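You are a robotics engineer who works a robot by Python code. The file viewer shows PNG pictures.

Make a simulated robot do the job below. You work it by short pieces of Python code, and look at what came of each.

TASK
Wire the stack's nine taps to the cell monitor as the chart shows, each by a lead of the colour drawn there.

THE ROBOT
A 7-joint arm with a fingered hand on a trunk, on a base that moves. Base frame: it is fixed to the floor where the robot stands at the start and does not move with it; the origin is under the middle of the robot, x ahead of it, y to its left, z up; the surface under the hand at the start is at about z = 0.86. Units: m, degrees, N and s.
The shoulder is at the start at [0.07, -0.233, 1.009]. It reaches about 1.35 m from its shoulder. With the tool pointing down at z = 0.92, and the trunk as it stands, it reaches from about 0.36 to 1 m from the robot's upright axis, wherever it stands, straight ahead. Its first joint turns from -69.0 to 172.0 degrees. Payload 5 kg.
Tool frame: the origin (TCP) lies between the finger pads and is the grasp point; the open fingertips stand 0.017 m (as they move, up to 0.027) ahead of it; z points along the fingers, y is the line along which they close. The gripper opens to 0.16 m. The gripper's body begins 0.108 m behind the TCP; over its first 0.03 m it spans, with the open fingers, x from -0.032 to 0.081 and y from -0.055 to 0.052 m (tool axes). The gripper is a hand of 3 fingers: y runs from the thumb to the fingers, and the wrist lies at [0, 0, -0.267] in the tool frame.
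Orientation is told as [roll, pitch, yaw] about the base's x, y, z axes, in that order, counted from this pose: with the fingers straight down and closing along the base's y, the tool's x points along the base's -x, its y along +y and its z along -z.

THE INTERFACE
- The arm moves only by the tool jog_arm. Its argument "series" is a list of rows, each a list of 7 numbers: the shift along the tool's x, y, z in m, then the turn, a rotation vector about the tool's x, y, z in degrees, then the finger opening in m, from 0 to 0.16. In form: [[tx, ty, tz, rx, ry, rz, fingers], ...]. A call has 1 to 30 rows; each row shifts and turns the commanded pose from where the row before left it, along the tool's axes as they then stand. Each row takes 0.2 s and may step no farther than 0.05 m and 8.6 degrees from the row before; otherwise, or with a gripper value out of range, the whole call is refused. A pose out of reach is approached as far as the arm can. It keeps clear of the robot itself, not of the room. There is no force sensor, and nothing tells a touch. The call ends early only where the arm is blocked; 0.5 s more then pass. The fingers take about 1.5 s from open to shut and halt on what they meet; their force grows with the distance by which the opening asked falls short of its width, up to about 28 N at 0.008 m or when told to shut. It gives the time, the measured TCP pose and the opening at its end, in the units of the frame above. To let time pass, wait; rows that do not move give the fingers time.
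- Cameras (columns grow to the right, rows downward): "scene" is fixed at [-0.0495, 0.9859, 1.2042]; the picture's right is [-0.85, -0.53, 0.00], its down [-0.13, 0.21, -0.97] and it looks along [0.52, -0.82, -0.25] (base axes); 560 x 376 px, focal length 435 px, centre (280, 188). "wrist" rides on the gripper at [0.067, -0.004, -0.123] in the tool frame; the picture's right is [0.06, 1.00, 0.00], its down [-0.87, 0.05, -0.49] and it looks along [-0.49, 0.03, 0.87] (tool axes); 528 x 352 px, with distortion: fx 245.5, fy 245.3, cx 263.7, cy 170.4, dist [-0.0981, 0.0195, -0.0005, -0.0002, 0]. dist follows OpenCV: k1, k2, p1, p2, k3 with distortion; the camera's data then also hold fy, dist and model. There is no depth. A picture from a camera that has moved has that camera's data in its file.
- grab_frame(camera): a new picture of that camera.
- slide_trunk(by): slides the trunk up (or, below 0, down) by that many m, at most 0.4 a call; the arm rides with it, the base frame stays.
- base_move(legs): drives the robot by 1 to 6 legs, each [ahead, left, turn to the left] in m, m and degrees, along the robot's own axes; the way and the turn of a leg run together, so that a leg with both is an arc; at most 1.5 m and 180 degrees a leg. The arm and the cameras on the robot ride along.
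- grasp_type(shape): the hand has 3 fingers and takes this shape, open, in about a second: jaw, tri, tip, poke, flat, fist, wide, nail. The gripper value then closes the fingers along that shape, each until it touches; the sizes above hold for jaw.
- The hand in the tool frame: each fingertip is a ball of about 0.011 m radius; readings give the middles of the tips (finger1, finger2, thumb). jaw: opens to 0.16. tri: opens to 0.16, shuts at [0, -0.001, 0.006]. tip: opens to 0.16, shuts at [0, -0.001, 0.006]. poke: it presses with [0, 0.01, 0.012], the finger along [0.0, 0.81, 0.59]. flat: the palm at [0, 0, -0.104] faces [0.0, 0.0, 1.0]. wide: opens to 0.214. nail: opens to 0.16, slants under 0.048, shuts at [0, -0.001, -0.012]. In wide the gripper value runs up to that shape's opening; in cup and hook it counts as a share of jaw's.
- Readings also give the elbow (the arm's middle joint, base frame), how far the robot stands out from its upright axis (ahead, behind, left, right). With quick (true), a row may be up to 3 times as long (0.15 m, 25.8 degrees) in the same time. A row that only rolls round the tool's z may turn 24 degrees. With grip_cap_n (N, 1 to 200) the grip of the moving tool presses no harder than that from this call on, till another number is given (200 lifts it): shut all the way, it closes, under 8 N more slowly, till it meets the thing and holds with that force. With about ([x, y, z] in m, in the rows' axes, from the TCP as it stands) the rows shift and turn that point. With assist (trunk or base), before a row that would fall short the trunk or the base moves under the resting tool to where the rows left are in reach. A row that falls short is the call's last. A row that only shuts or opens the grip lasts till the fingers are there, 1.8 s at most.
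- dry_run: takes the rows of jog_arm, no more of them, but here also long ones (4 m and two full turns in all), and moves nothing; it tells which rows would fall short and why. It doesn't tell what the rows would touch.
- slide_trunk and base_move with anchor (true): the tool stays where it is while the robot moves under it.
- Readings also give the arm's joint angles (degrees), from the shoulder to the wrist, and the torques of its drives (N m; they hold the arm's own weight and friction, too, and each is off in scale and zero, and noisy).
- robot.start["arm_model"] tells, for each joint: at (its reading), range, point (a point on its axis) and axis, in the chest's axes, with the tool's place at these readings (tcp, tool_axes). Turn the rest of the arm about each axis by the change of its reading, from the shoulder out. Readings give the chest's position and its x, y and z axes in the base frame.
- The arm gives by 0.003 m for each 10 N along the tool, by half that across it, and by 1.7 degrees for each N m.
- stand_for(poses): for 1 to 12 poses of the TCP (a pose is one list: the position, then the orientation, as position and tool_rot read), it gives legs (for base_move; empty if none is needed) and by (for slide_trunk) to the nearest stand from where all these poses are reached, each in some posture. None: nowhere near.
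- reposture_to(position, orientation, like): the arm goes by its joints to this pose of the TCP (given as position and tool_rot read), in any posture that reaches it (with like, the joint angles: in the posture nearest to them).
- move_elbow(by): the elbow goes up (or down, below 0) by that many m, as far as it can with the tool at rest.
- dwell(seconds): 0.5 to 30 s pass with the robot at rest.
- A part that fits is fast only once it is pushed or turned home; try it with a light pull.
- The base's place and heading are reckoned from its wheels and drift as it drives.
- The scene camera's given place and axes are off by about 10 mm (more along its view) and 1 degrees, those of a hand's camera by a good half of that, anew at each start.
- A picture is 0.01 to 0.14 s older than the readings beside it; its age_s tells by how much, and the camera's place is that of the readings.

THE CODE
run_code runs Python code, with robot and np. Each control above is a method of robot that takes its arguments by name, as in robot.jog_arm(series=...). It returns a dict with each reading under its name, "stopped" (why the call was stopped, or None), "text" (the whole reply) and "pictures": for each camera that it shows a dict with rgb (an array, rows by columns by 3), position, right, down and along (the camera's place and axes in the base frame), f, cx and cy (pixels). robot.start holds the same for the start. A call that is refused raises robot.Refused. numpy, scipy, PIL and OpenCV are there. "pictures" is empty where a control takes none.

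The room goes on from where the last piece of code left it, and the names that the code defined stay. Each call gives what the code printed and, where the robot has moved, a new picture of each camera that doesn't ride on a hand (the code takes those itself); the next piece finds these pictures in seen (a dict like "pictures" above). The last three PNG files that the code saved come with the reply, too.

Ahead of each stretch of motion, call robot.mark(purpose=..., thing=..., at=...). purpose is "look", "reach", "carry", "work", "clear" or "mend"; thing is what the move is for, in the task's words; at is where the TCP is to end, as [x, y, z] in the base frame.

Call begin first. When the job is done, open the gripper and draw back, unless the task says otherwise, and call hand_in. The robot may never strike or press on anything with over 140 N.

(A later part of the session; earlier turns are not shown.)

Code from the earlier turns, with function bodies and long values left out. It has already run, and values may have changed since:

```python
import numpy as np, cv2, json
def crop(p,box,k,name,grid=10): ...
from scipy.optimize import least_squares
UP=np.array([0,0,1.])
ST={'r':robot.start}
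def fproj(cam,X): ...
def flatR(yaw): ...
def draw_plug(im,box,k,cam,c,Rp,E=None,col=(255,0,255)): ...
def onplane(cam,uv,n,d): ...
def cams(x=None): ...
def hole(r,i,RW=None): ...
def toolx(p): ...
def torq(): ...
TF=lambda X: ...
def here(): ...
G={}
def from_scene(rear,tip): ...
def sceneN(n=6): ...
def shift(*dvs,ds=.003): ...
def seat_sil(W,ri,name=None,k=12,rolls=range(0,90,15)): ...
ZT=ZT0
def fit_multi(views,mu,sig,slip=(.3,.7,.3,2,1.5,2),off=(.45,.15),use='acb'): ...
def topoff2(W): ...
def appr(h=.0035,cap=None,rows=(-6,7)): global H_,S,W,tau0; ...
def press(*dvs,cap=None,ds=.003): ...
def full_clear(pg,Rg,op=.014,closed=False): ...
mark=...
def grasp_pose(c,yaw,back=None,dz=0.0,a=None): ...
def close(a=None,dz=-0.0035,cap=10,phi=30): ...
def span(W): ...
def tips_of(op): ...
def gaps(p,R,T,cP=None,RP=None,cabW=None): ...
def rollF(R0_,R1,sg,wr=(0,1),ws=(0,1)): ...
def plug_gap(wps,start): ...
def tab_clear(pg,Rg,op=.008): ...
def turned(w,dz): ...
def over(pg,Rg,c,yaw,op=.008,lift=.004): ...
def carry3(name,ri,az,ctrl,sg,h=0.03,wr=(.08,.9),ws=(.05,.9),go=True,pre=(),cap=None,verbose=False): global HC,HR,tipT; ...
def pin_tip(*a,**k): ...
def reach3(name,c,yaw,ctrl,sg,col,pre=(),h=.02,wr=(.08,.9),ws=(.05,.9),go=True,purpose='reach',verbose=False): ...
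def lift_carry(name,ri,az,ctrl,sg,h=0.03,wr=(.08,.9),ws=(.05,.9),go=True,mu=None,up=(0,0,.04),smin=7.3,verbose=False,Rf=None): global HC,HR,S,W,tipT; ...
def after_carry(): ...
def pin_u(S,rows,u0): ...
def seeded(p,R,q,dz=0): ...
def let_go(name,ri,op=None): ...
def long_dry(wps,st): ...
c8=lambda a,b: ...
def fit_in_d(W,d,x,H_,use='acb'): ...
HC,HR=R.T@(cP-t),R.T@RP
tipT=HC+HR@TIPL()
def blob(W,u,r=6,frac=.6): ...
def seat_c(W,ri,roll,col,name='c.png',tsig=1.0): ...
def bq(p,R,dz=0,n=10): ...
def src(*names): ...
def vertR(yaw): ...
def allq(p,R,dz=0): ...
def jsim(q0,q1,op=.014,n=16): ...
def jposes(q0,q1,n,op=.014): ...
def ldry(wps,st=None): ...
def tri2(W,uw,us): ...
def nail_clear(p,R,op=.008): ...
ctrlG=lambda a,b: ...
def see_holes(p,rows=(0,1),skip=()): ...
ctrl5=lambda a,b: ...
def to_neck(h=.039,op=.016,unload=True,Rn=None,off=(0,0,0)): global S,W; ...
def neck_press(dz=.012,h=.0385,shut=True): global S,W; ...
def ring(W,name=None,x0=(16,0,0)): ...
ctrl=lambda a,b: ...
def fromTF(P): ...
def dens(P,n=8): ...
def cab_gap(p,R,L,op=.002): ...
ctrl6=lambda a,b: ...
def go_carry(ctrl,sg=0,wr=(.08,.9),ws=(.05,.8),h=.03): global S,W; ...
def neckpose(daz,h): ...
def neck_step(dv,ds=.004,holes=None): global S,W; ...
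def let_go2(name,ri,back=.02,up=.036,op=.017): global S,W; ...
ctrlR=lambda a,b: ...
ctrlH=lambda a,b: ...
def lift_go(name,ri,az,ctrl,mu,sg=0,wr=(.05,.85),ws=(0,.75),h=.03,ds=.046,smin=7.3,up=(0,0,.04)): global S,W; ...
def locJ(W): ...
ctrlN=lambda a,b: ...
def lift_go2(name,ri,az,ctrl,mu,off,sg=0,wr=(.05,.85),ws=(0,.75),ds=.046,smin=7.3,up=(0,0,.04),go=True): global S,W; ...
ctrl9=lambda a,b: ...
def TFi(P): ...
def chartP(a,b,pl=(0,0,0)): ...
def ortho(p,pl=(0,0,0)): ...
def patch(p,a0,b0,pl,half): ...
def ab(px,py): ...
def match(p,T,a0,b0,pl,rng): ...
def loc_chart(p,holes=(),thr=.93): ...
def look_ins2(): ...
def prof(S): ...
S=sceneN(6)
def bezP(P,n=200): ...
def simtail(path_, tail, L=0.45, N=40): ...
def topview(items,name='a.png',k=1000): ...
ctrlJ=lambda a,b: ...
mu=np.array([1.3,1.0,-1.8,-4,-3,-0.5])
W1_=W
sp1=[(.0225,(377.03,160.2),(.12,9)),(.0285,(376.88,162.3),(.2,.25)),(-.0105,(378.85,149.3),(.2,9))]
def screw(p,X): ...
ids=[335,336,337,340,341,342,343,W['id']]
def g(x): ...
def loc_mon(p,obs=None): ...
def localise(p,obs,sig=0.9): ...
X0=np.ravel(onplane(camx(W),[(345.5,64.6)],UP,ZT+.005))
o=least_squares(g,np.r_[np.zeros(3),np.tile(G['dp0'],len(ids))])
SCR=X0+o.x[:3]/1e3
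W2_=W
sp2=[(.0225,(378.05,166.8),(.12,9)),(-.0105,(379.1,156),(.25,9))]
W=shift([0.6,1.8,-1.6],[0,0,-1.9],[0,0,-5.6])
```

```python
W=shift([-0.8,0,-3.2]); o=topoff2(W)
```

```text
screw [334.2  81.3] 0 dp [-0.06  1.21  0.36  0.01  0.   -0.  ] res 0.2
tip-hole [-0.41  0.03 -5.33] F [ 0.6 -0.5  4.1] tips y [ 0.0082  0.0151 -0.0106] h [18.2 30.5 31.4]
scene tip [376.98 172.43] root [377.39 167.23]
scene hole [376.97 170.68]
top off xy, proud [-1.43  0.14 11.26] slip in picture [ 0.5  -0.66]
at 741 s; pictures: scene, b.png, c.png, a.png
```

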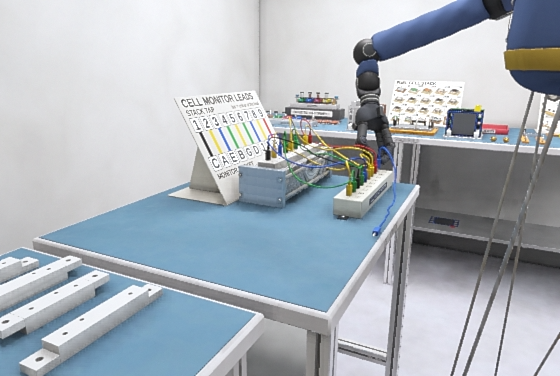

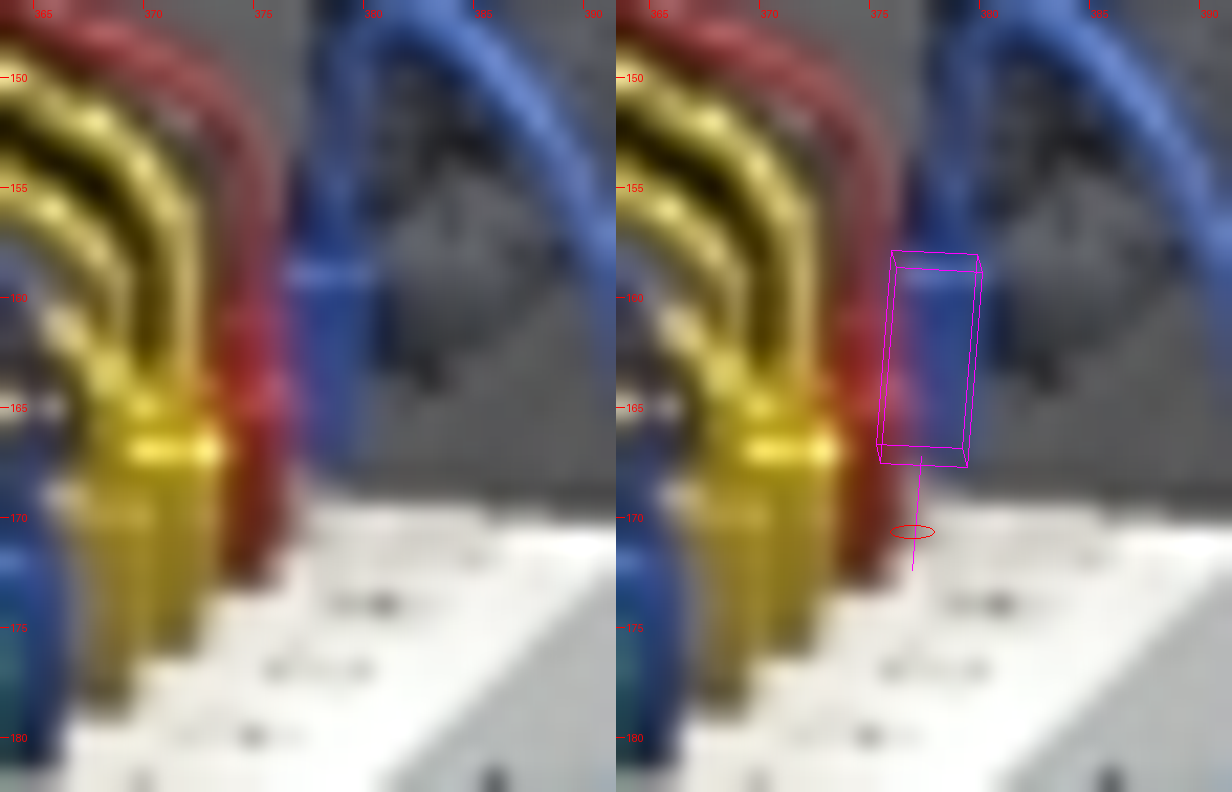

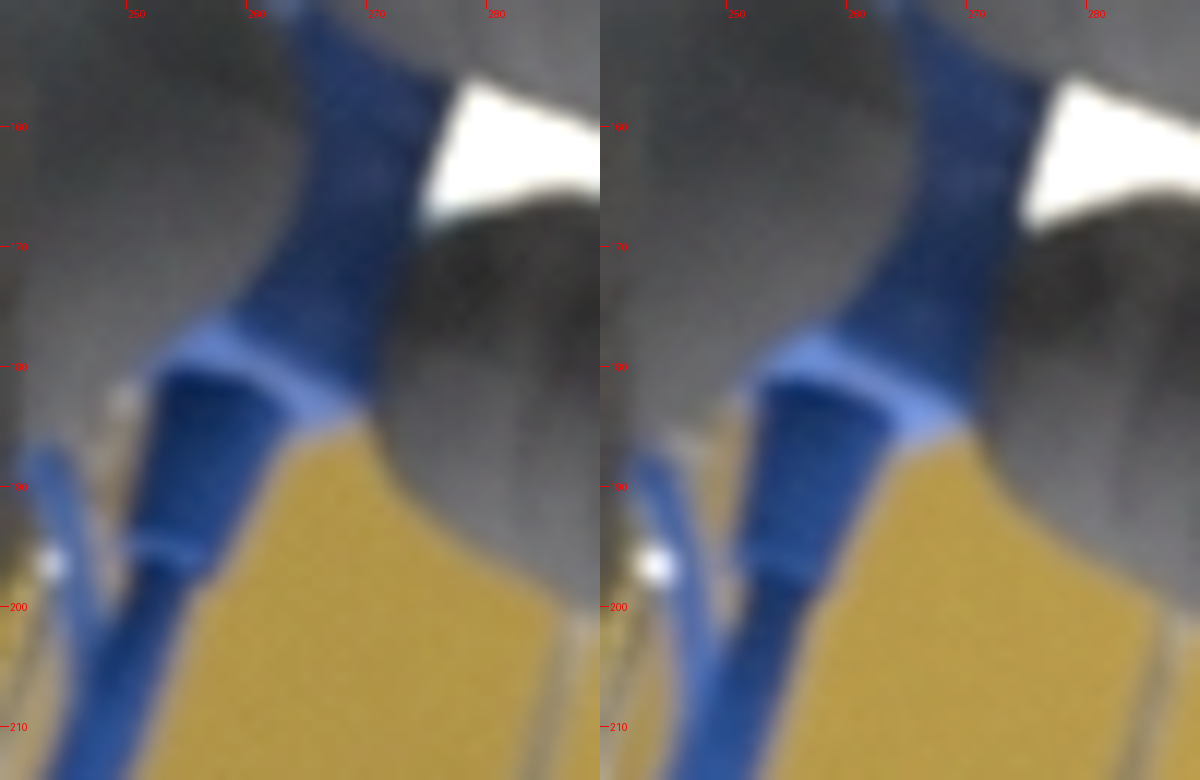

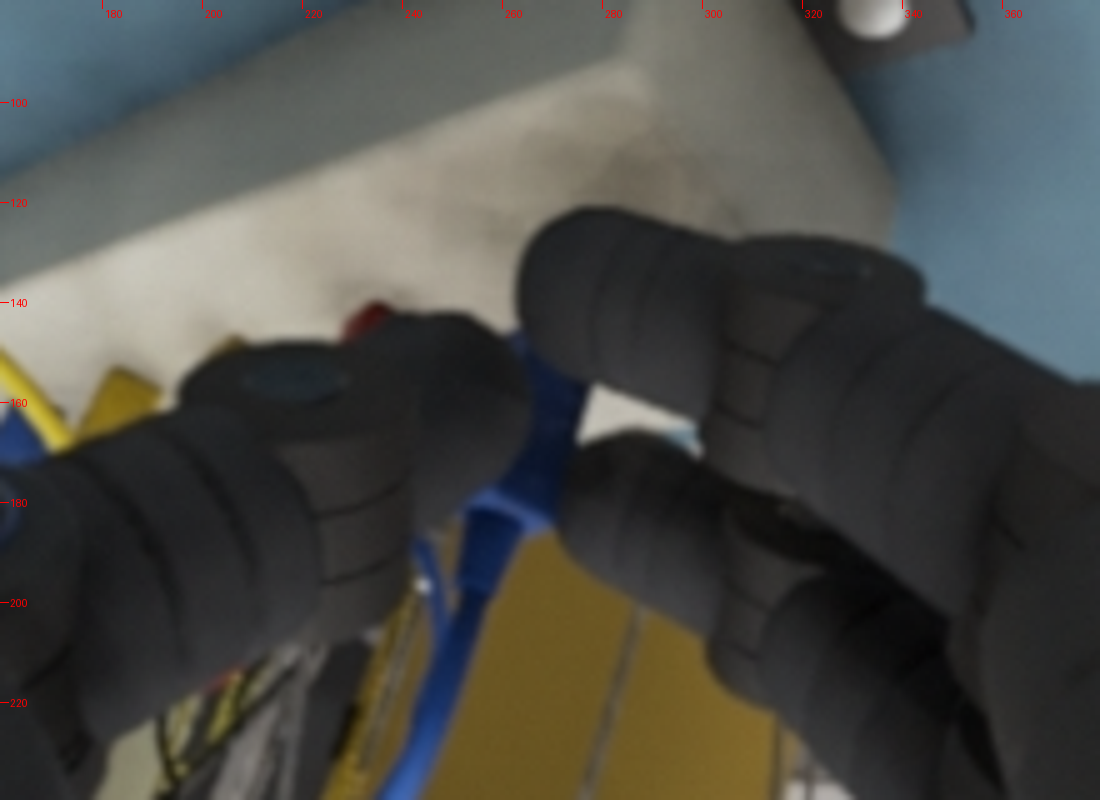

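```python
W,o=press([0.6,0,-3],[0,0,-7],cap=200)
```

```text
screw [332.6  87. ] 0 dp [-0.08  0.25  0.04 -0.    0.   -0.  ] res 0.0
tip-hole [  0.26  -0.68 -10.2 ] F [ 0.4 -0.3 11.9] tips y [ 0.002   0.0151 -0.0087] h [16.3 25.6 28. ]
scene tip [376.74 173.93] root [377.14 168.74]
scene hole [376.97 170.68]
top off xy, proud [-1.66 -1.47  6.92] slip in picture [ 1.81 -1.23]
at 742 s; pictures: scene, b.png, c.png, a.png
```

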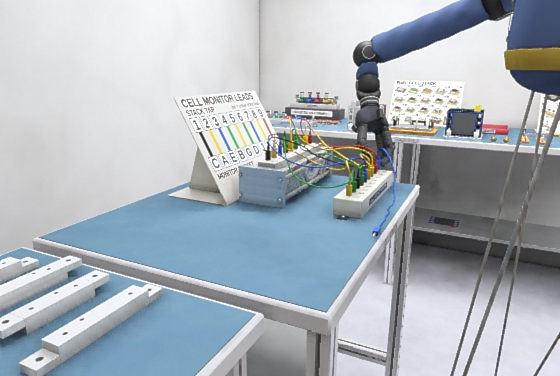

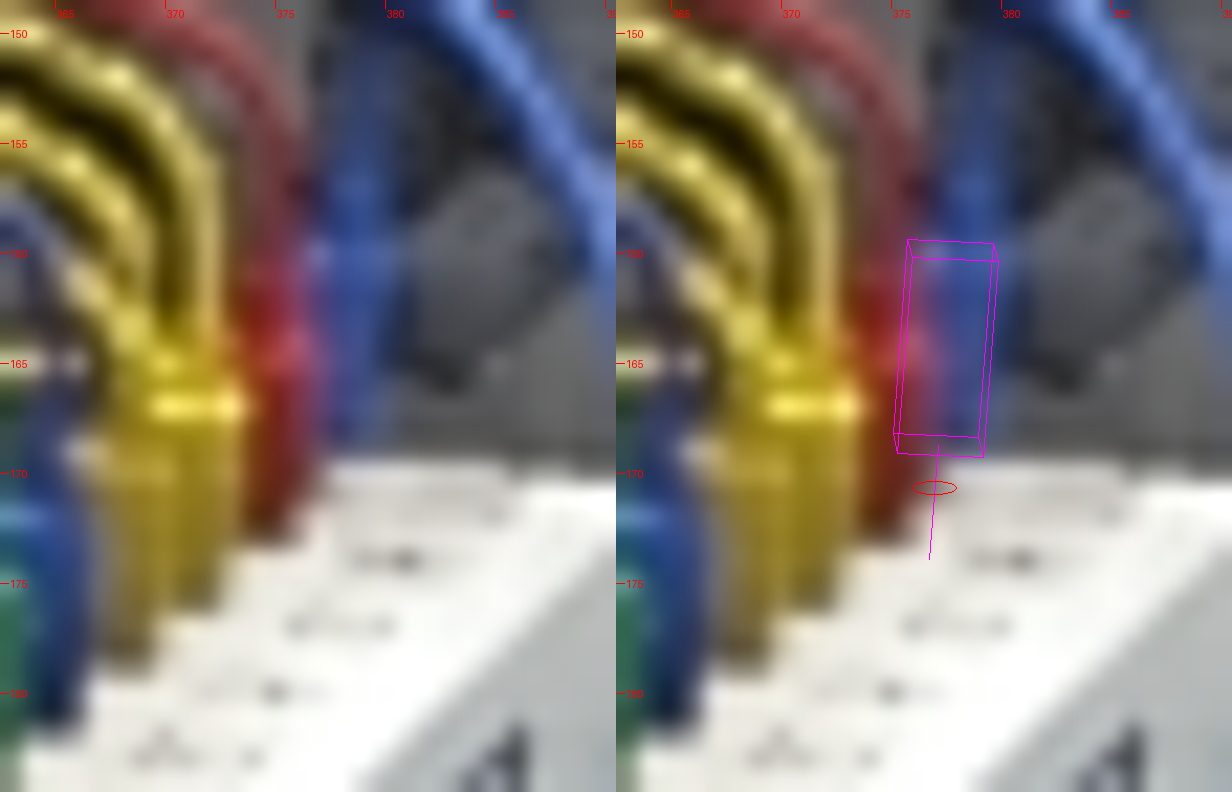

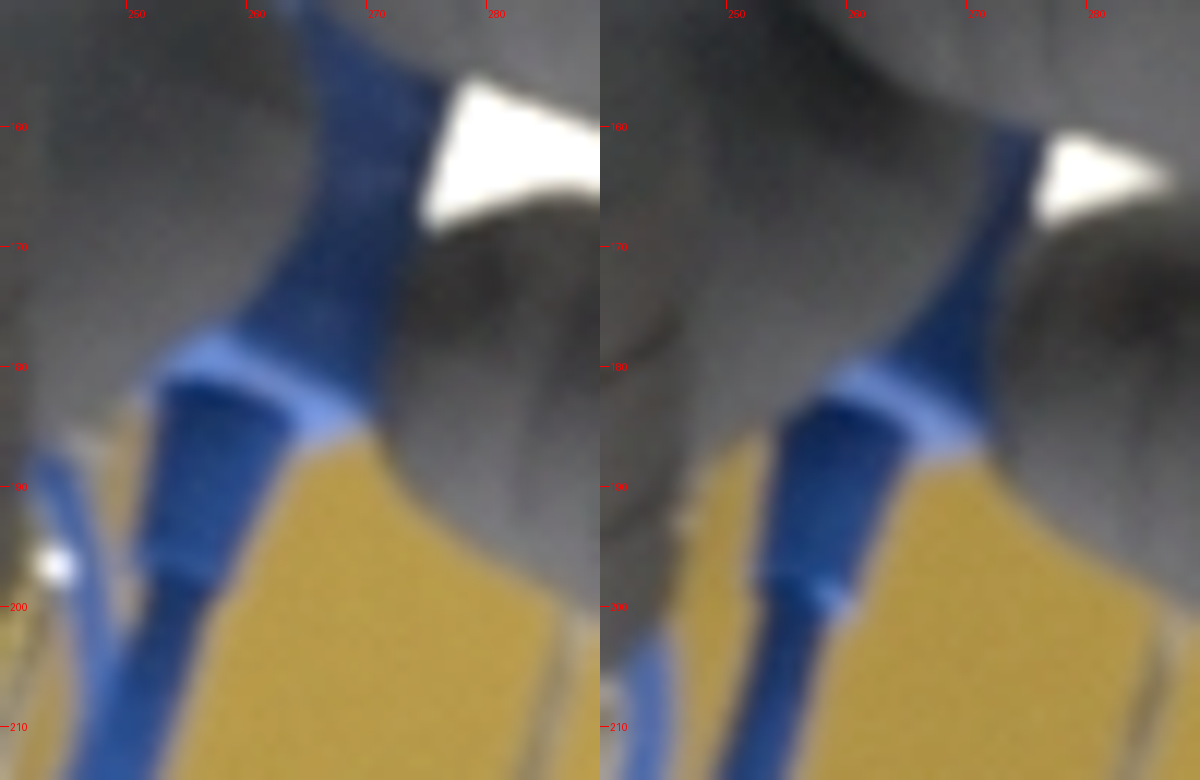

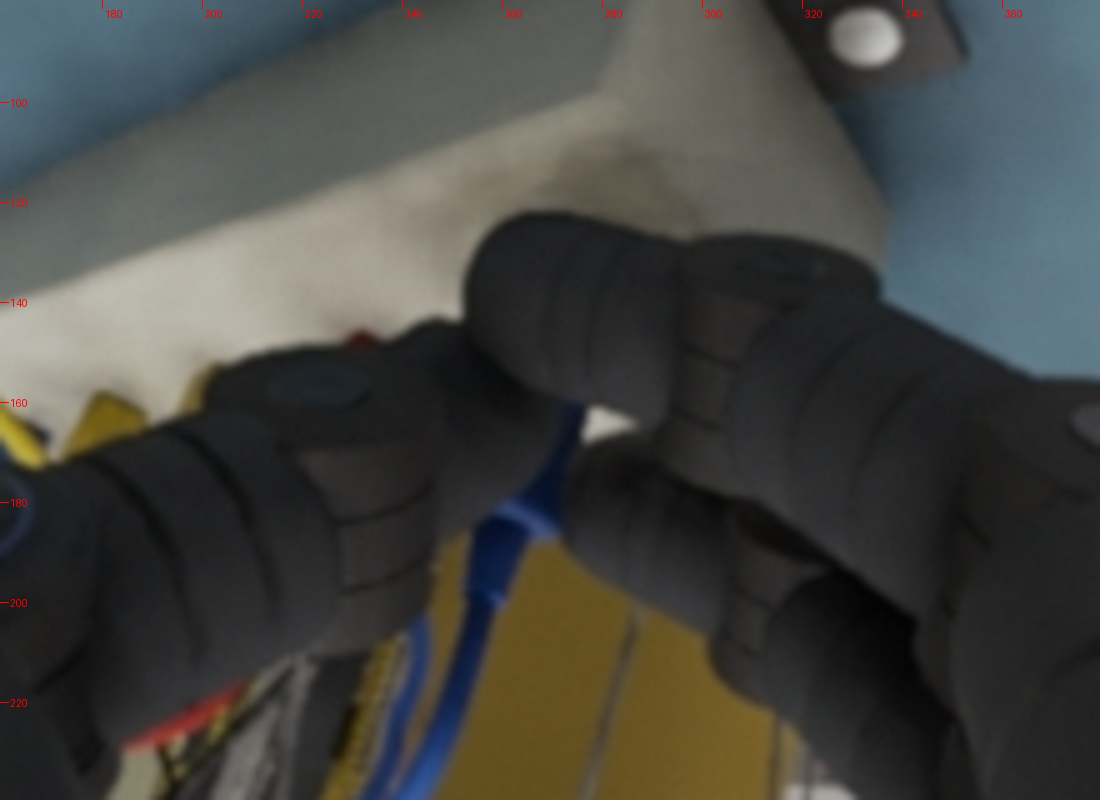

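```python
W=to_neck(h=.044); print(np.array(ST['r']['fingertips'])*1e3)
u=fproj(cams(),G['H'])[0].round().astype(int); crop(S,(350,135,410,245),8,'b.png',grid=10)
try: y=seat_sil(W,(1,8),'c.png')
except Exception as e_: print(e_)
```

```text
shift [-3.3  4.4 17.9]
screw [341.7  65. ] 0 dp [-0.01  0.46  0.05  0.    0.   -0.  ] res 0.0
mid-hole [-0.3  1.  43.6] F [ 0.4 -0.4  0.9]
[[ 15.2  17.8   5.6]
 [-14.6  18.7   7.2]
 [  0.2 -20.    5.4]]
(1, 8) z 114.27 roll 32 tilt 0.3 -0.2 bias 0.00 n 20 score 0.27
at 743 s; pictures: scene, a.png, b.png, c.png
```

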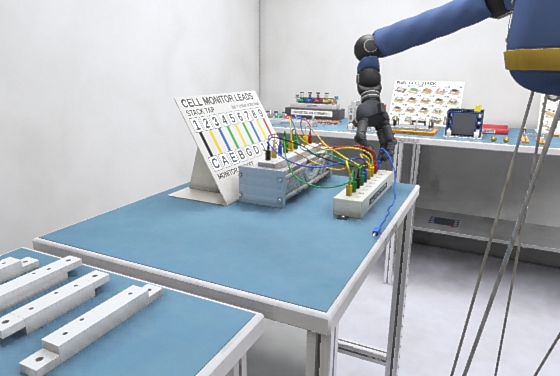

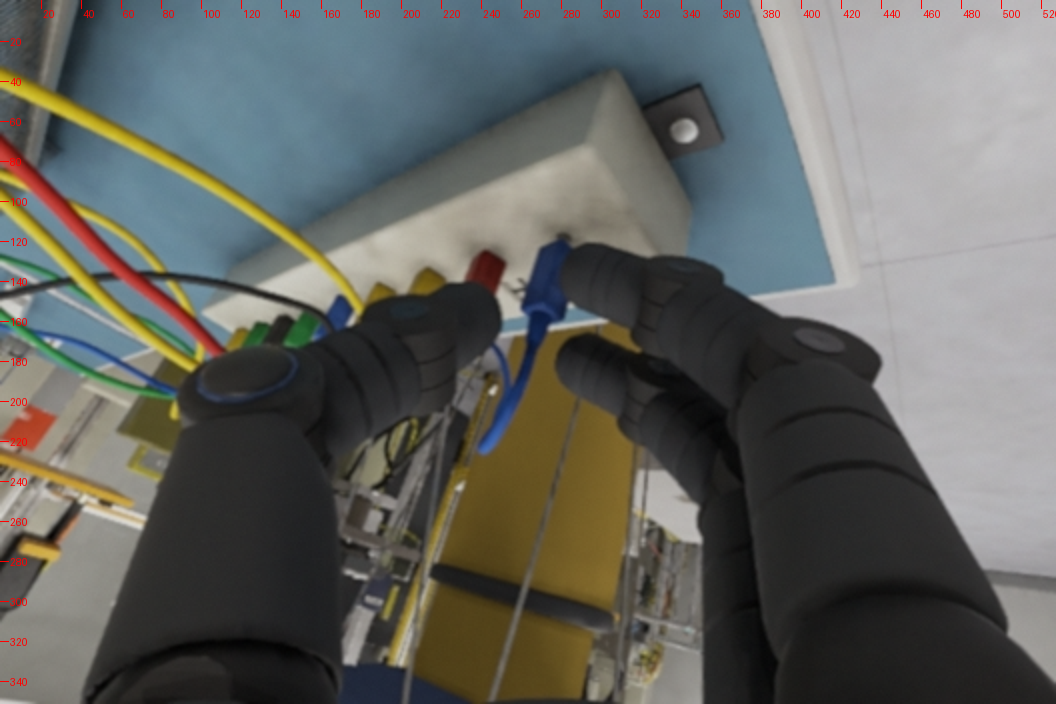

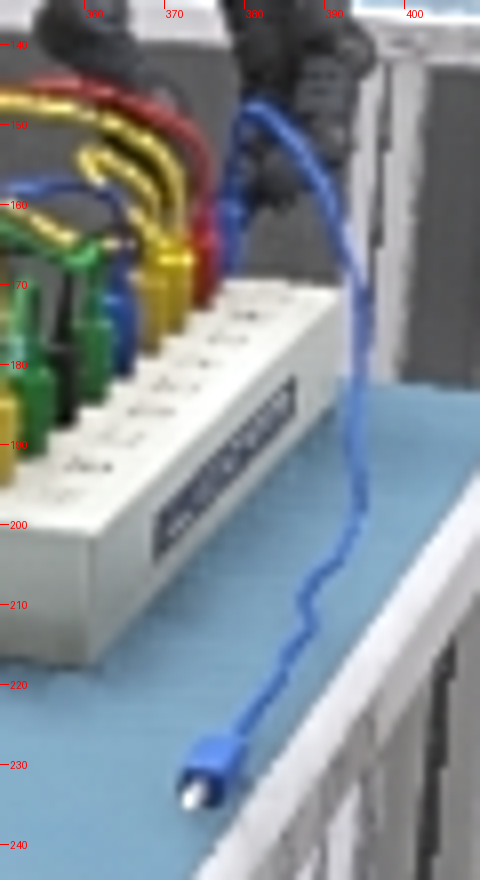

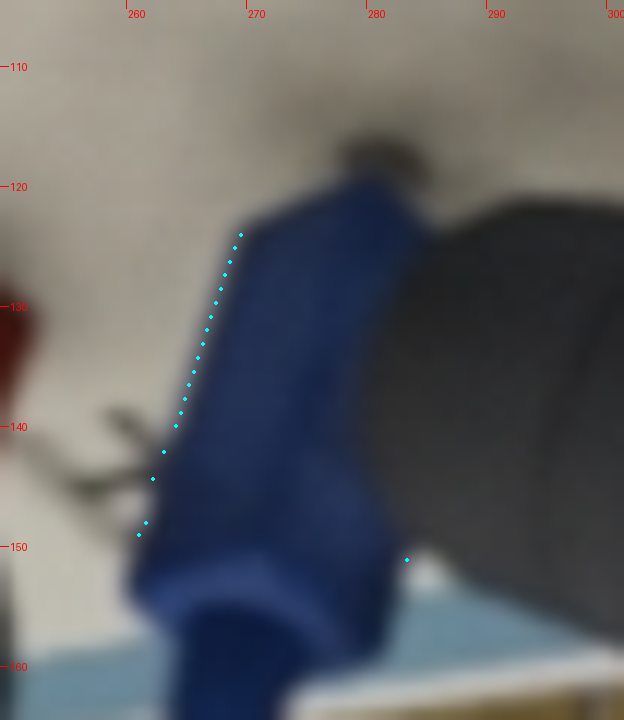

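```python
tau0=torq(); W=neck_press(dz=.0185,h=.0435)
def profJ(S):
    f=S['f32']
    for v in range(158,174): print(v,f[v,376:382,1].round().astype(int),(f[v,376:382,2]-f[v,376:382,0]).round().astype(int))
profJ(sceneN(4)); print([fproj(cams(),hole(1,8)+[-.002,.005,h])[0].round(2) for h in (0,.027)])
```

```text
screw [340.   75.7] 0 dp [ 0.86  0.91 -0.42  0.01 -0.01  0.  ] res 0.2
tips-hole [[19.8, -10.7, 25.6], [-8.0, -3.2, 37.7], [13.0, 2.7, 35.3]] F [-3.4  2.5 36.3] op 0.0
158 [65 46 47 54 59 67] [-38   0  18  16   8   6]
159 [55 33 28 42 48 57] [-44  -8  12  11   6   4]
160 [49 30 22 38 44 51] [-47  -5  17  15   7   4]
161 [56 48 39 35 37 36] [-40   9  34  27  12   4]
162 [69 72 62 56 69 46] [-32  24  50  40  18   5]
163 [62 66 69 82 90 80] [-36  22  54  46  22   6]
164 [80 69 62 85 92 88] [-54   7  46  45  23   6]
165 [72 72 67 90 92 91] [-66  -6  39  43  22   6]
166 [51 64 66 98 93 92] [-64  -6  38  42  22   6]
167 [ 50  58  65 105  93  90] [-58  -1  39  40  21   6]
168 [ 50  59  64 102  86  83] [-53   0  37  36  18   4]
169 [ 52  67  60 107 116 112] [-50   0  30  27  12   0]
170 [ 49  56  68 160 224 228] [-47  -6  18  14   2  -5]
171 [ 77 126 133 201 219 221] [-43 -12   4   2  -5  -8]
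172 [132 226 219 224 222 215] [-36 -16  -6  -6  -8  -9]
173 [144 224 229 224 223 220] [-24 -14  -9  -9  -9  -8]
[array([377.02, 171.09]), array([377.65, 162.21])]
at 745 s; pictures: scene, b.png, c.png
```

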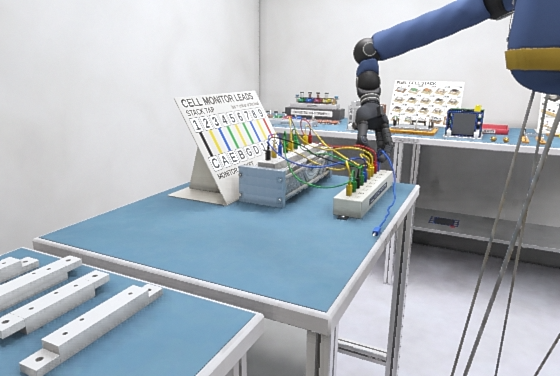

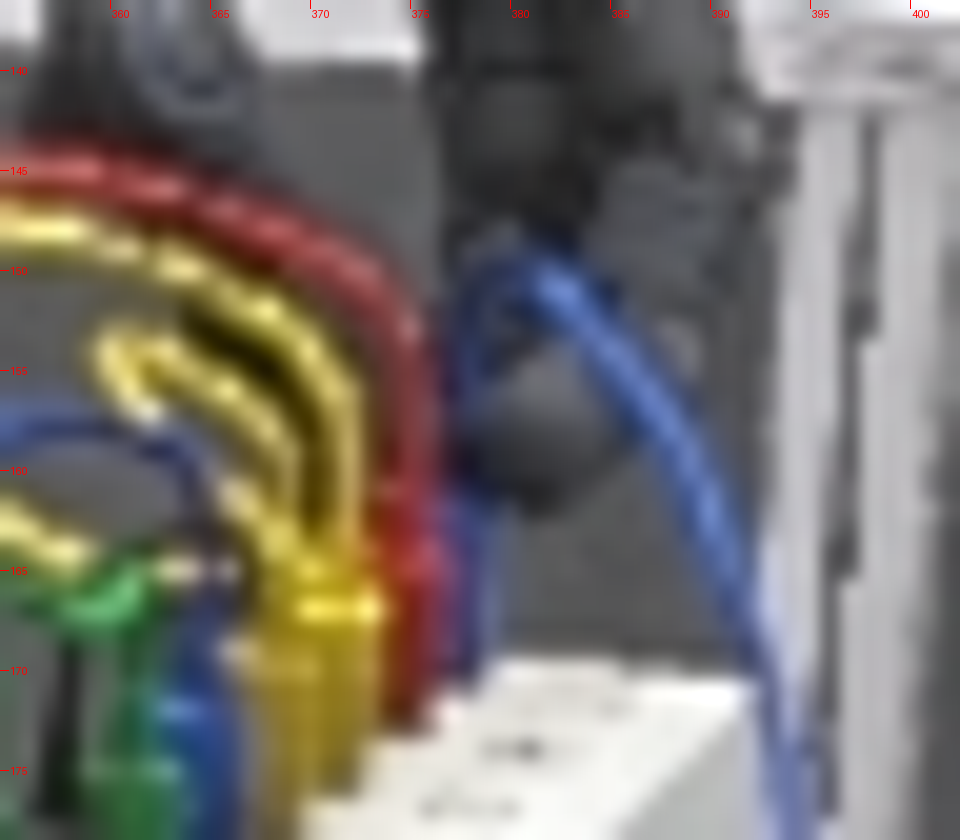

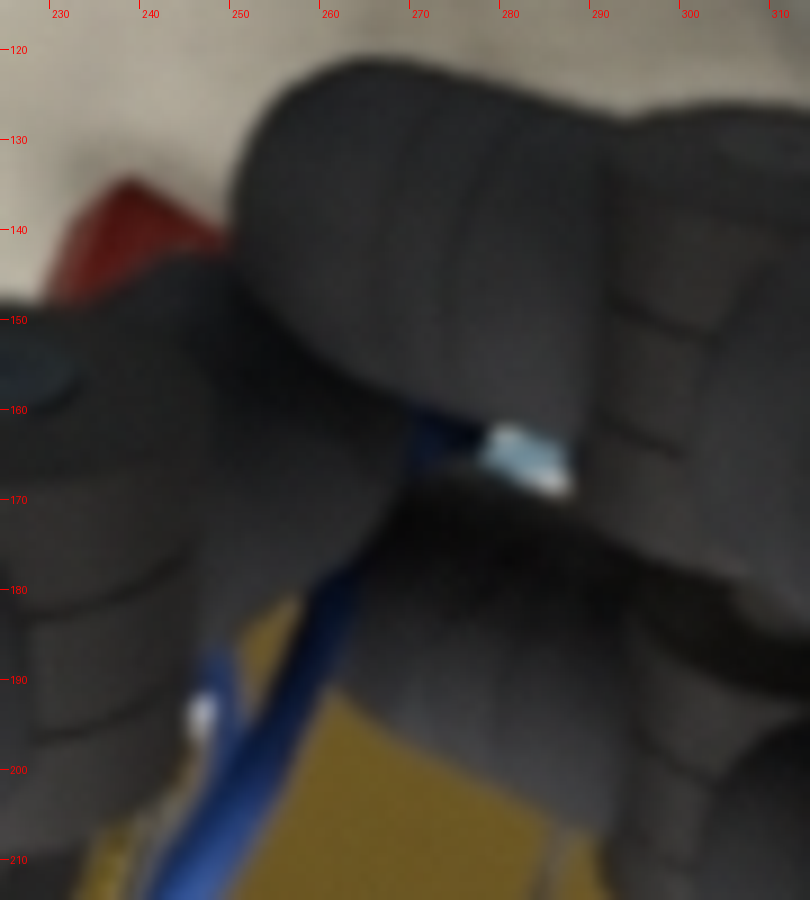

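```python
W=neck_step([0,0,15],ds=.005); profJ(S)
```

```text
screw [338.4  71.5] 0 dp [-0.31  1.16  0.47  0.01  0.   -0.  ] res 0.2
tips-hole [[17.9, -11.1, 28.2], [-9.9, -4.4, 39.3], [10.4, 1.4, 38.2]] mid [-0.3 -0.7 37.3] F [ 2.9  2.2 -9.2] op 0.0
158 [58 56 48 44 48 56] [-48 -12  11  13   8   6]
159 [48 47 50 39 44 51] [-50 -10  15  15   8   4]
160 [44 36 43 36 50 47] [-53  -6  24  23  10   4]
161 [49 36 39 49 86 56] [-54   0  34  32  16   4]
162 [45 46 40 60 78 58] [-49   9  45  45  26   9]
163 [ 59  60  65  81 104  87] [-50  10  51  56  38  16]
164 [ 80  70  62  75 109  91] [-62  -1  48  59  43  19]
165 [ 73  76  66  73 108  93] [-70 -10  42  56  40  17]
166 [52 63 62 76 98 90] [-68  -8  41  52  34  13]
167 [52 61 60 80 89 89] [-60  -2  44  50  30   9]
168 [52 63 60 82 83 82] [-54   2  43  47  25   6]
169 [ 53  71  59  90 114 111] [-49   2  38  39  18   1]
170 [ 49  60  58 131 222 225] [-47  -3  25  24   7  -5]
171 [ 77 127 128 184 214 220] [-44 -12   8   6  -2  -9]
172 [133 228 219 222 218 216] [-37 -16  -6  -5  -8  -9]
173 [145 226 230 222 224 221] [-25 -14 -10  -8  -9  -8]
at 747 s; pictures: scene, a.png, b.png, c.png
```

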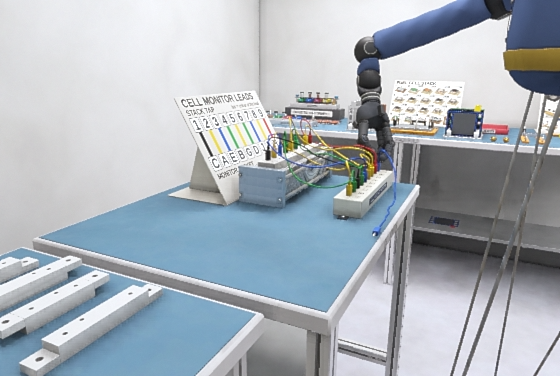

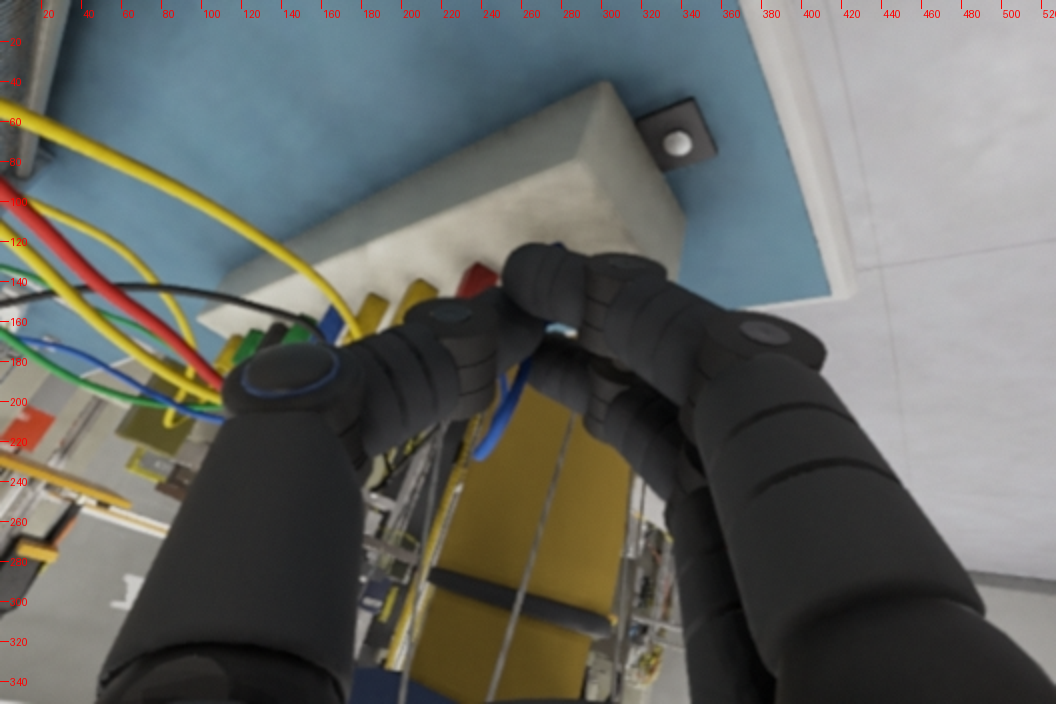

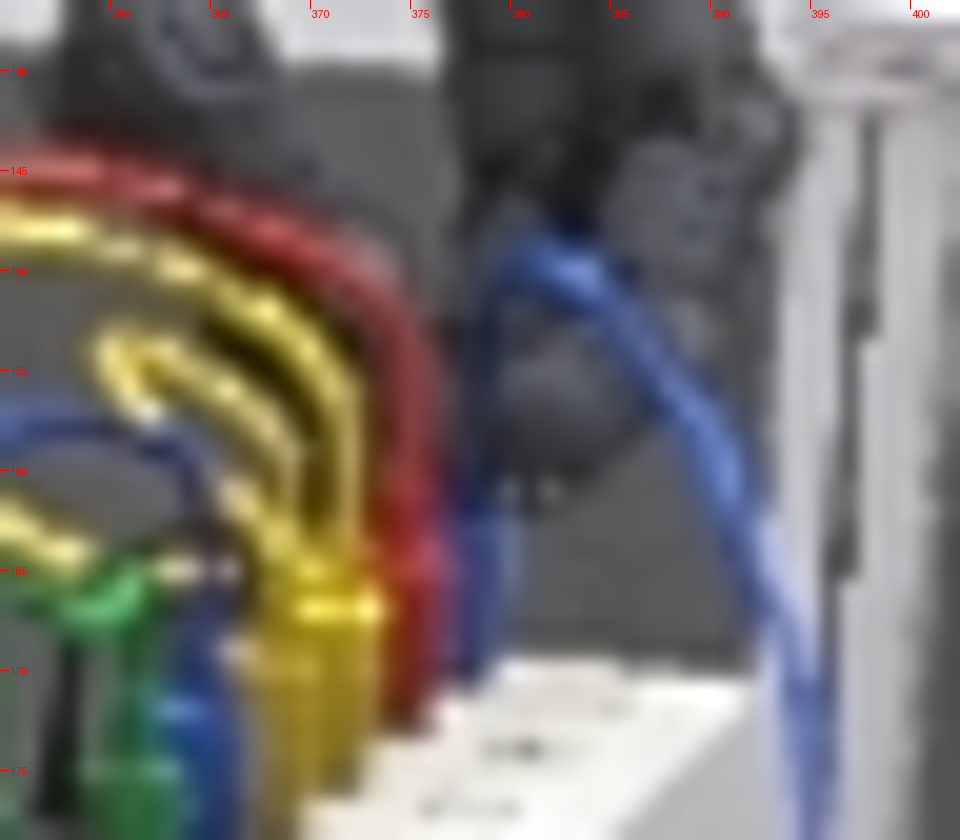

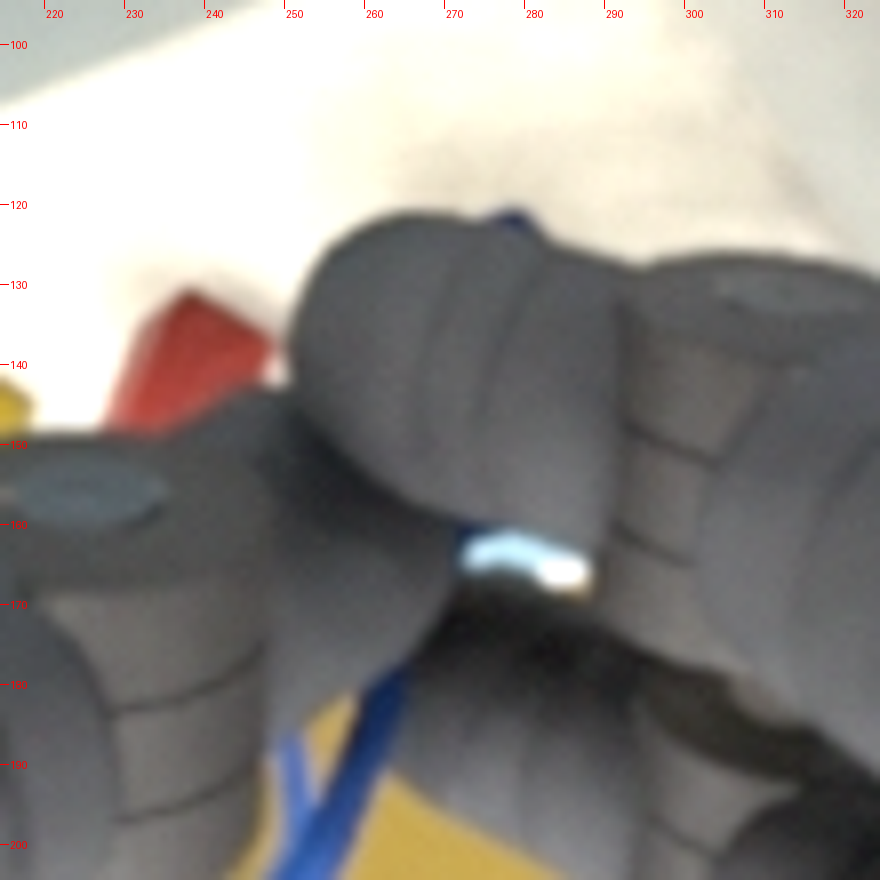

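```python
y=let_go2('blue lead in socket J',(1,8))
S=sceneN(6); crop(S,(364,212,394,244),30,'a.png',grid=5)
```

```text
screw [327.4  58.4] 0 dp [-1.17  0.3   0.71 -0.    0.03 -0.  ] res 0.3
(1, 8) z 0.30 roll 11 tilt 1.4 -1.1 bias -0.42 n 47 score 0.19
at 748 s; pictures: scene, b.png, c.png, a.png
```

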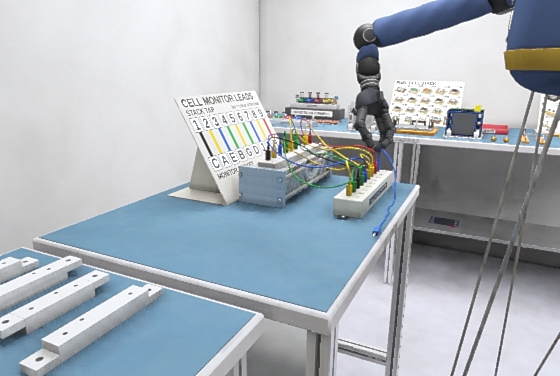

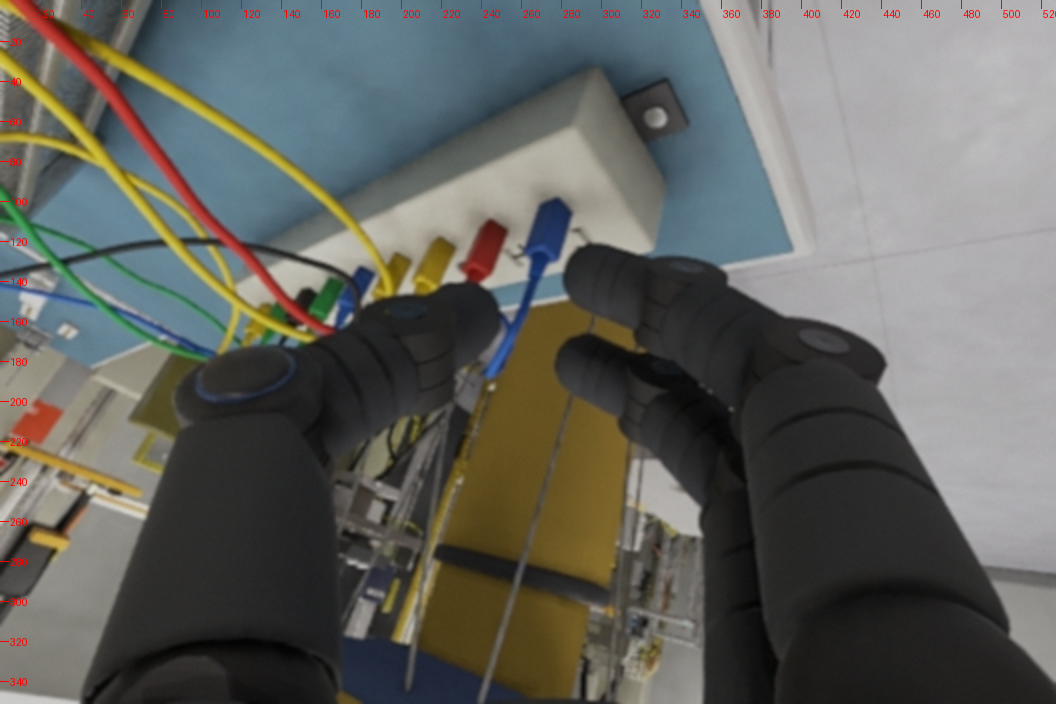

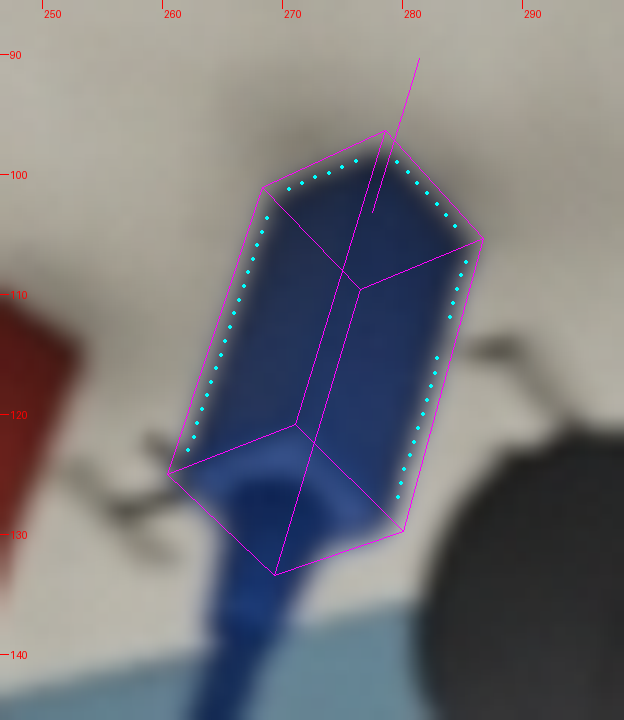

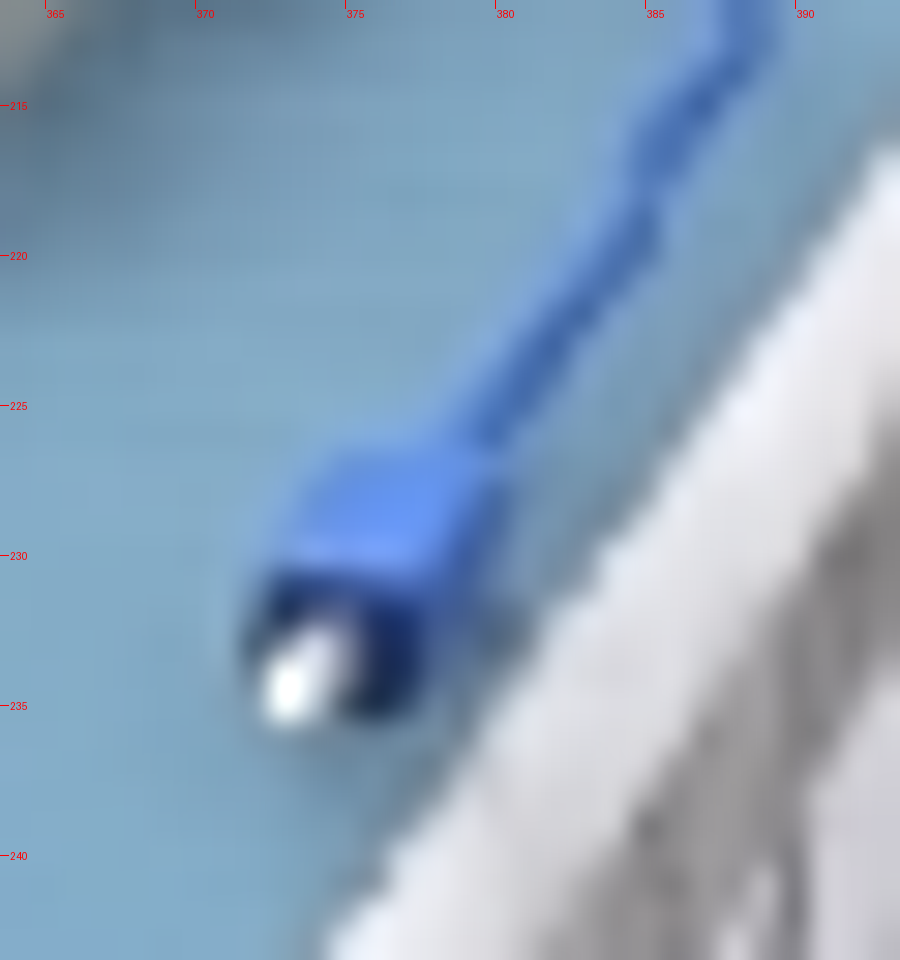

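```python
SREF=sceneN(10)
cN,yN=from_scene((377.7,228.6),(372.7,235.0)); print(cN,yN,TF(cN))
print(TF(onplane(cams(),[(376,241),(382,232),(390,221),(381,243),(387,233)],UP,ZT)).round(3))
box=np.array((364,212,394,244)); im=crop(S,tuple(box),30,None,grid=5); draw_plug(im,box,30,cams(),cN,flatR(yN),np.zeros((0,8))); im.save('a.png')
for yw in (yN-6,yN,yN+6):
    pg,Rg=grasp_pose(cN,yw); print(round(yw),full_clear(pg,Rg),(pg-Rg[:,2]*.267).round(3))
print(ST['r']['joint angles'])
ctrlN2=lambda a,b:[a+[0,0,.14],np.array([.42,.10,1.18]),b+[0.01,0.03,.17]]
reach3('blue lead free plug',cN,yN,ctrlN2,1,'B',wr=(.1,.85),ws=(.1,.85),go=False,verbose=True)
```

```text
len 0.0418
[0.2329 0.1465 0.8663] 96.0699872404684 [[-0.3161 -0.1021  0.8663]]
[[-0.327 -0.146  0.861]
 [-0.326 -0.09   0.861]
 [-0.327 -0.012  0.861]
 [-0.339 -0.152  0.861]
 [-0.337 -0.091  0.861]]
90 {'stack': 189, 'mon': 11, 'chart': 329, 'plugs': 45} [ 0.229 -0.095  1.006]
96 {'stack': 186, 'mon': 9, 'chart': 325, 'plugs': 41} [ 0.254 -0.094  1.006]
102 {'stack': 177, 'mon': 8, 'chart': 322, 'plugs': 32} [ 0.279 -0.091  1.006]
[69.7, 69.0, -90.3, 102.2, -75.1, 23.4, -120.0]
{'stack': (0.117, 'thD'), 'mon': (0.025, 'f2P'), 'chart': (0.245, 'cam'), 'table': (0.02, 'thP')} ik 0.0 [ 30.  59. -80. 122. -27.   5.  86.]
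plug gap (0.042, 28) at grasp {'stack': 186, 'mon': 9, 'chart': 325, 'plugs': 41}
29 every row is in reach
[ 0.39 -0.25  1.  ] [  72.   69.  -91.  103.  -76.   25. -119.] el [ 0.14 -0.59  1.44] 0.0
[ 0.39 -0.23  1.04] [  75.   69.  -92.  106.  -77.   26. -115.] el [ 0.14 -0.59  1.45] 0.0
[ 0.39 -0.22  1.05] [  77.   70.  -92.  108.  -76.   27. -106.] el [ 0.14 -0.59  1.46] 0.0
[ 0.39 -0.2   1.06] [ 77.  70. -92. 110. -74.  28. -95.] el [ 0.14 -0.59  1.46] 0.0
[ 0.39 -0.18  1.07] [ 78.  70. -92. 111. -72.  28. -85.] el [ 0.14 -0.6   1.46] 0.0
[ 0.39 -0.17  1.08] [ 78.  70. -91. 113. -71.  29. -74.] el [ 0.14 -0.6   1.46] 0.0
[ 0.39 -0.15  1.09] [ 78.  70. -91. 114. -69.  29. -64.] el [ 0.14 -0.59  1.46] 0.0
[ 0.39 -0.13  1.1 ] [ 77.  70. -90. 116. -67.  29. -53.] el [ 0.14 -0.59  1.46] 0.0
[ 0.38 -0.11  1.1 ] [ 77.  69. -90. 118. -65.  28. -43.] el [ 0.15 -0.59  1.46] 0.0
[ 0.38 -0.09  1.11] [ 76.  69. -89. 119. -62.  28. -32.] el [ 0.15 -0.59  1.45] 0.0
[ 0.38 -0.07  1.11] [ 75.  69. -88. 121. -60.  27. -22.] el [ 0.15 -0.59  1.45] 0.0
[ 0.37 -0.05  1.11] [ 74.  68. -87. 122. -58.  26. -12.] el [ 0.15 -0.59  1.44] 0.0
[ 0.37 -0.04  1.11] [ 72.  68. -86. 123. -56.  25.  -2.] el [ 0.15 -0.59  1.44] 0.0
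[ 0.36 -0.02  1.11] [ 71.  68. -86. 125. -54.  23.   8.] el [ 0.15 -0.59  1.43] 0.0
[0.35 0.   1.11] [ 69.  67. -85. 126. -52.  22.  17.] el [ 0.16 -0.58  1.42] 0.0
[0.35 0.02 1.1 ] [ 67.  66. -84. 127. -50.  20.  26.] el [ 0.16 -0.58  1.41] 0.0
[0.34 0.04 1.1 ] [ 65.  66. -84. 128. -48.  18.  35.] el [ 0.16 -0.58  1.4 ] 0.0
[0.33 0.05 1.09] [ 63.  65. -83. 129. -46.  16.  43.] el [ 0.16 -0.58  1.39] 0.0
[0.32 0.07 1.09] [ 61.  65. -83. 130. -44.  14.  51.] el [ 0.16 -0.57  1.38] 0.0
[0.31 0.08 1.08] [ 58.  64. -83. 131. -41.  12.  59.] el [ 0.16 -0.57  1.37] 0.0
[0.3  0.1  1.06] [ 55.  63. -83. 131. -39.  10.  66.] el [ 0.16 -0.57  1.35] 0.0
[0.29 0.11 1.05] [ 53.  63. -83. 131. -37.   8.  72.] el [ 0.15 -0.56  1.34] 0.0
[0.28 0.12 1.04] [ 50.  63. -83. 131. -35.   6.  79.] el [ 0.14 -0.56  1.32] 0.0
[0.27 0.12 1.02] [ 47.  62. -83. 131. -33.   5.  84.] el [ 0.14 -0.56  1.31] 0.0
[0.26 0.13 1.01] [ 44.  62. -83. 130. -31.   5.  90.] el [ 0.13 -0.56  1.3 ] 0.0
[0.25 0.13 0.99] [ 40.  62. -83. 129. -29.   4.  95.] el [ 0.12 -0.56  1.29] 0.0
[0.24 0.13 0.95] [ 37.  61. -83. 127. -27.   4.  92.] el [ 0.11 -0.55  1.27] 0.0
[0.23 0.13 0.92] [ 34.  60. -84. 124. -26.   5.  88.] el [ 0.1  -0.55  1.25] 0.0
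[0.22 0.13 0.9 ] [ 33.  59. -84. 122. -25.   6.  87.] el [ 0.1  -0.54  1.24] 0.0
at 748 s; pictures: scene, a.png
```

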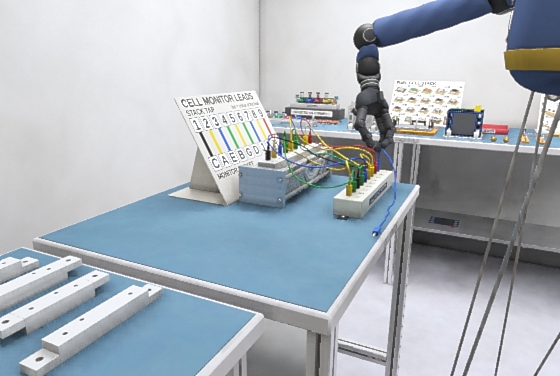

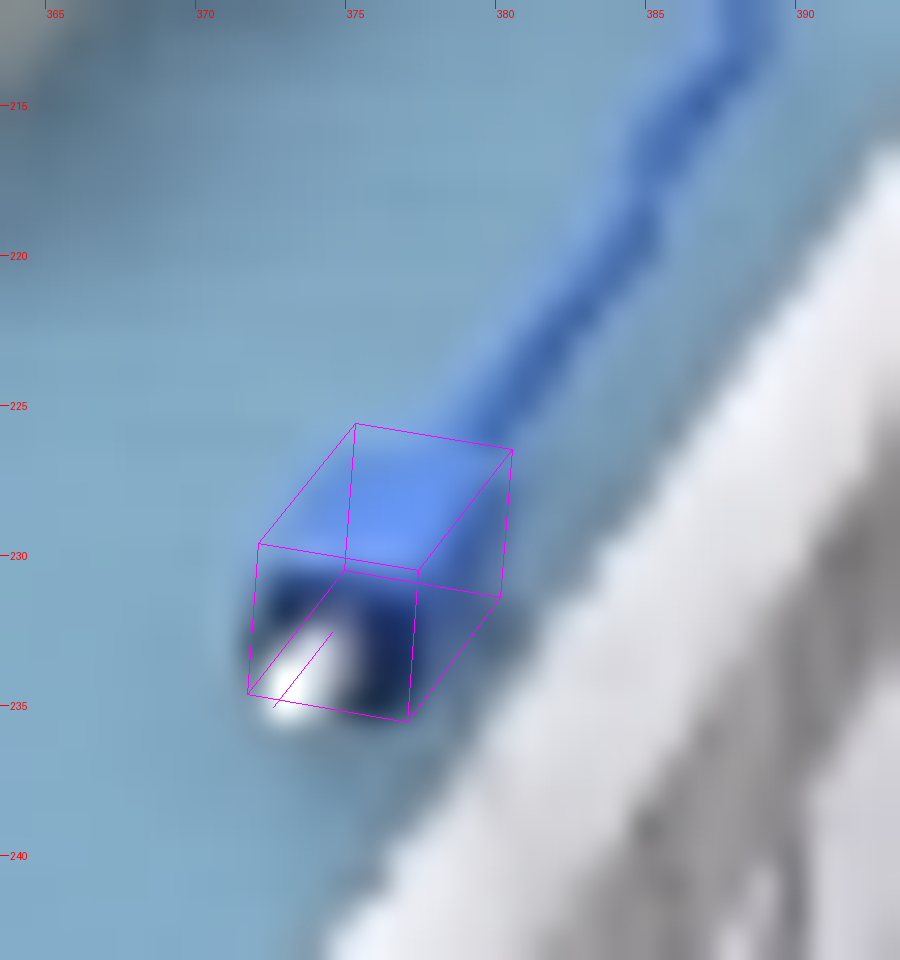

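```python
G['dyaw']=0; W=reach3('blue lead (free plug)',cN,yN,ctrlN2,1,'B',wr=(.1,.85),ws=(.1,.85))
pg,Rg=grasp_pose(G['c'],G['yaw'],dz=-.002); print(full_clear(pg,Rg))
```

```text
{'stack': (0.117, 'thD'), 'mon': (0.025, 'f2P'), 'chart': (0.245, 'cam'), 'table': (0.02, 'thP')} ik 0.0 [ 30.  59. -80. 122. -27.   5.  86.]
plug gap (0.042, 28) at grasp {'stack': 186, 'mon': 9, 'chart': 325, 'plugs': 41}
29 every row is in reach
t 754.6 stop None p [0.2218, 0.1268, 0.8977] rot [43.8, 48.0, -31.6] op 0.0127 q [34.2, 59.4, -85.8, 122.2, -24.2, 5.9, 86.6]
plug [0.2338 0.146  0.8663] 97.0 57 rms 0.46 tip None
{'stack': 185, 'mon': 6, 'chart': 323, 'plugs': 39}
at 755 s; pictures: scene, b.png, a.png
```

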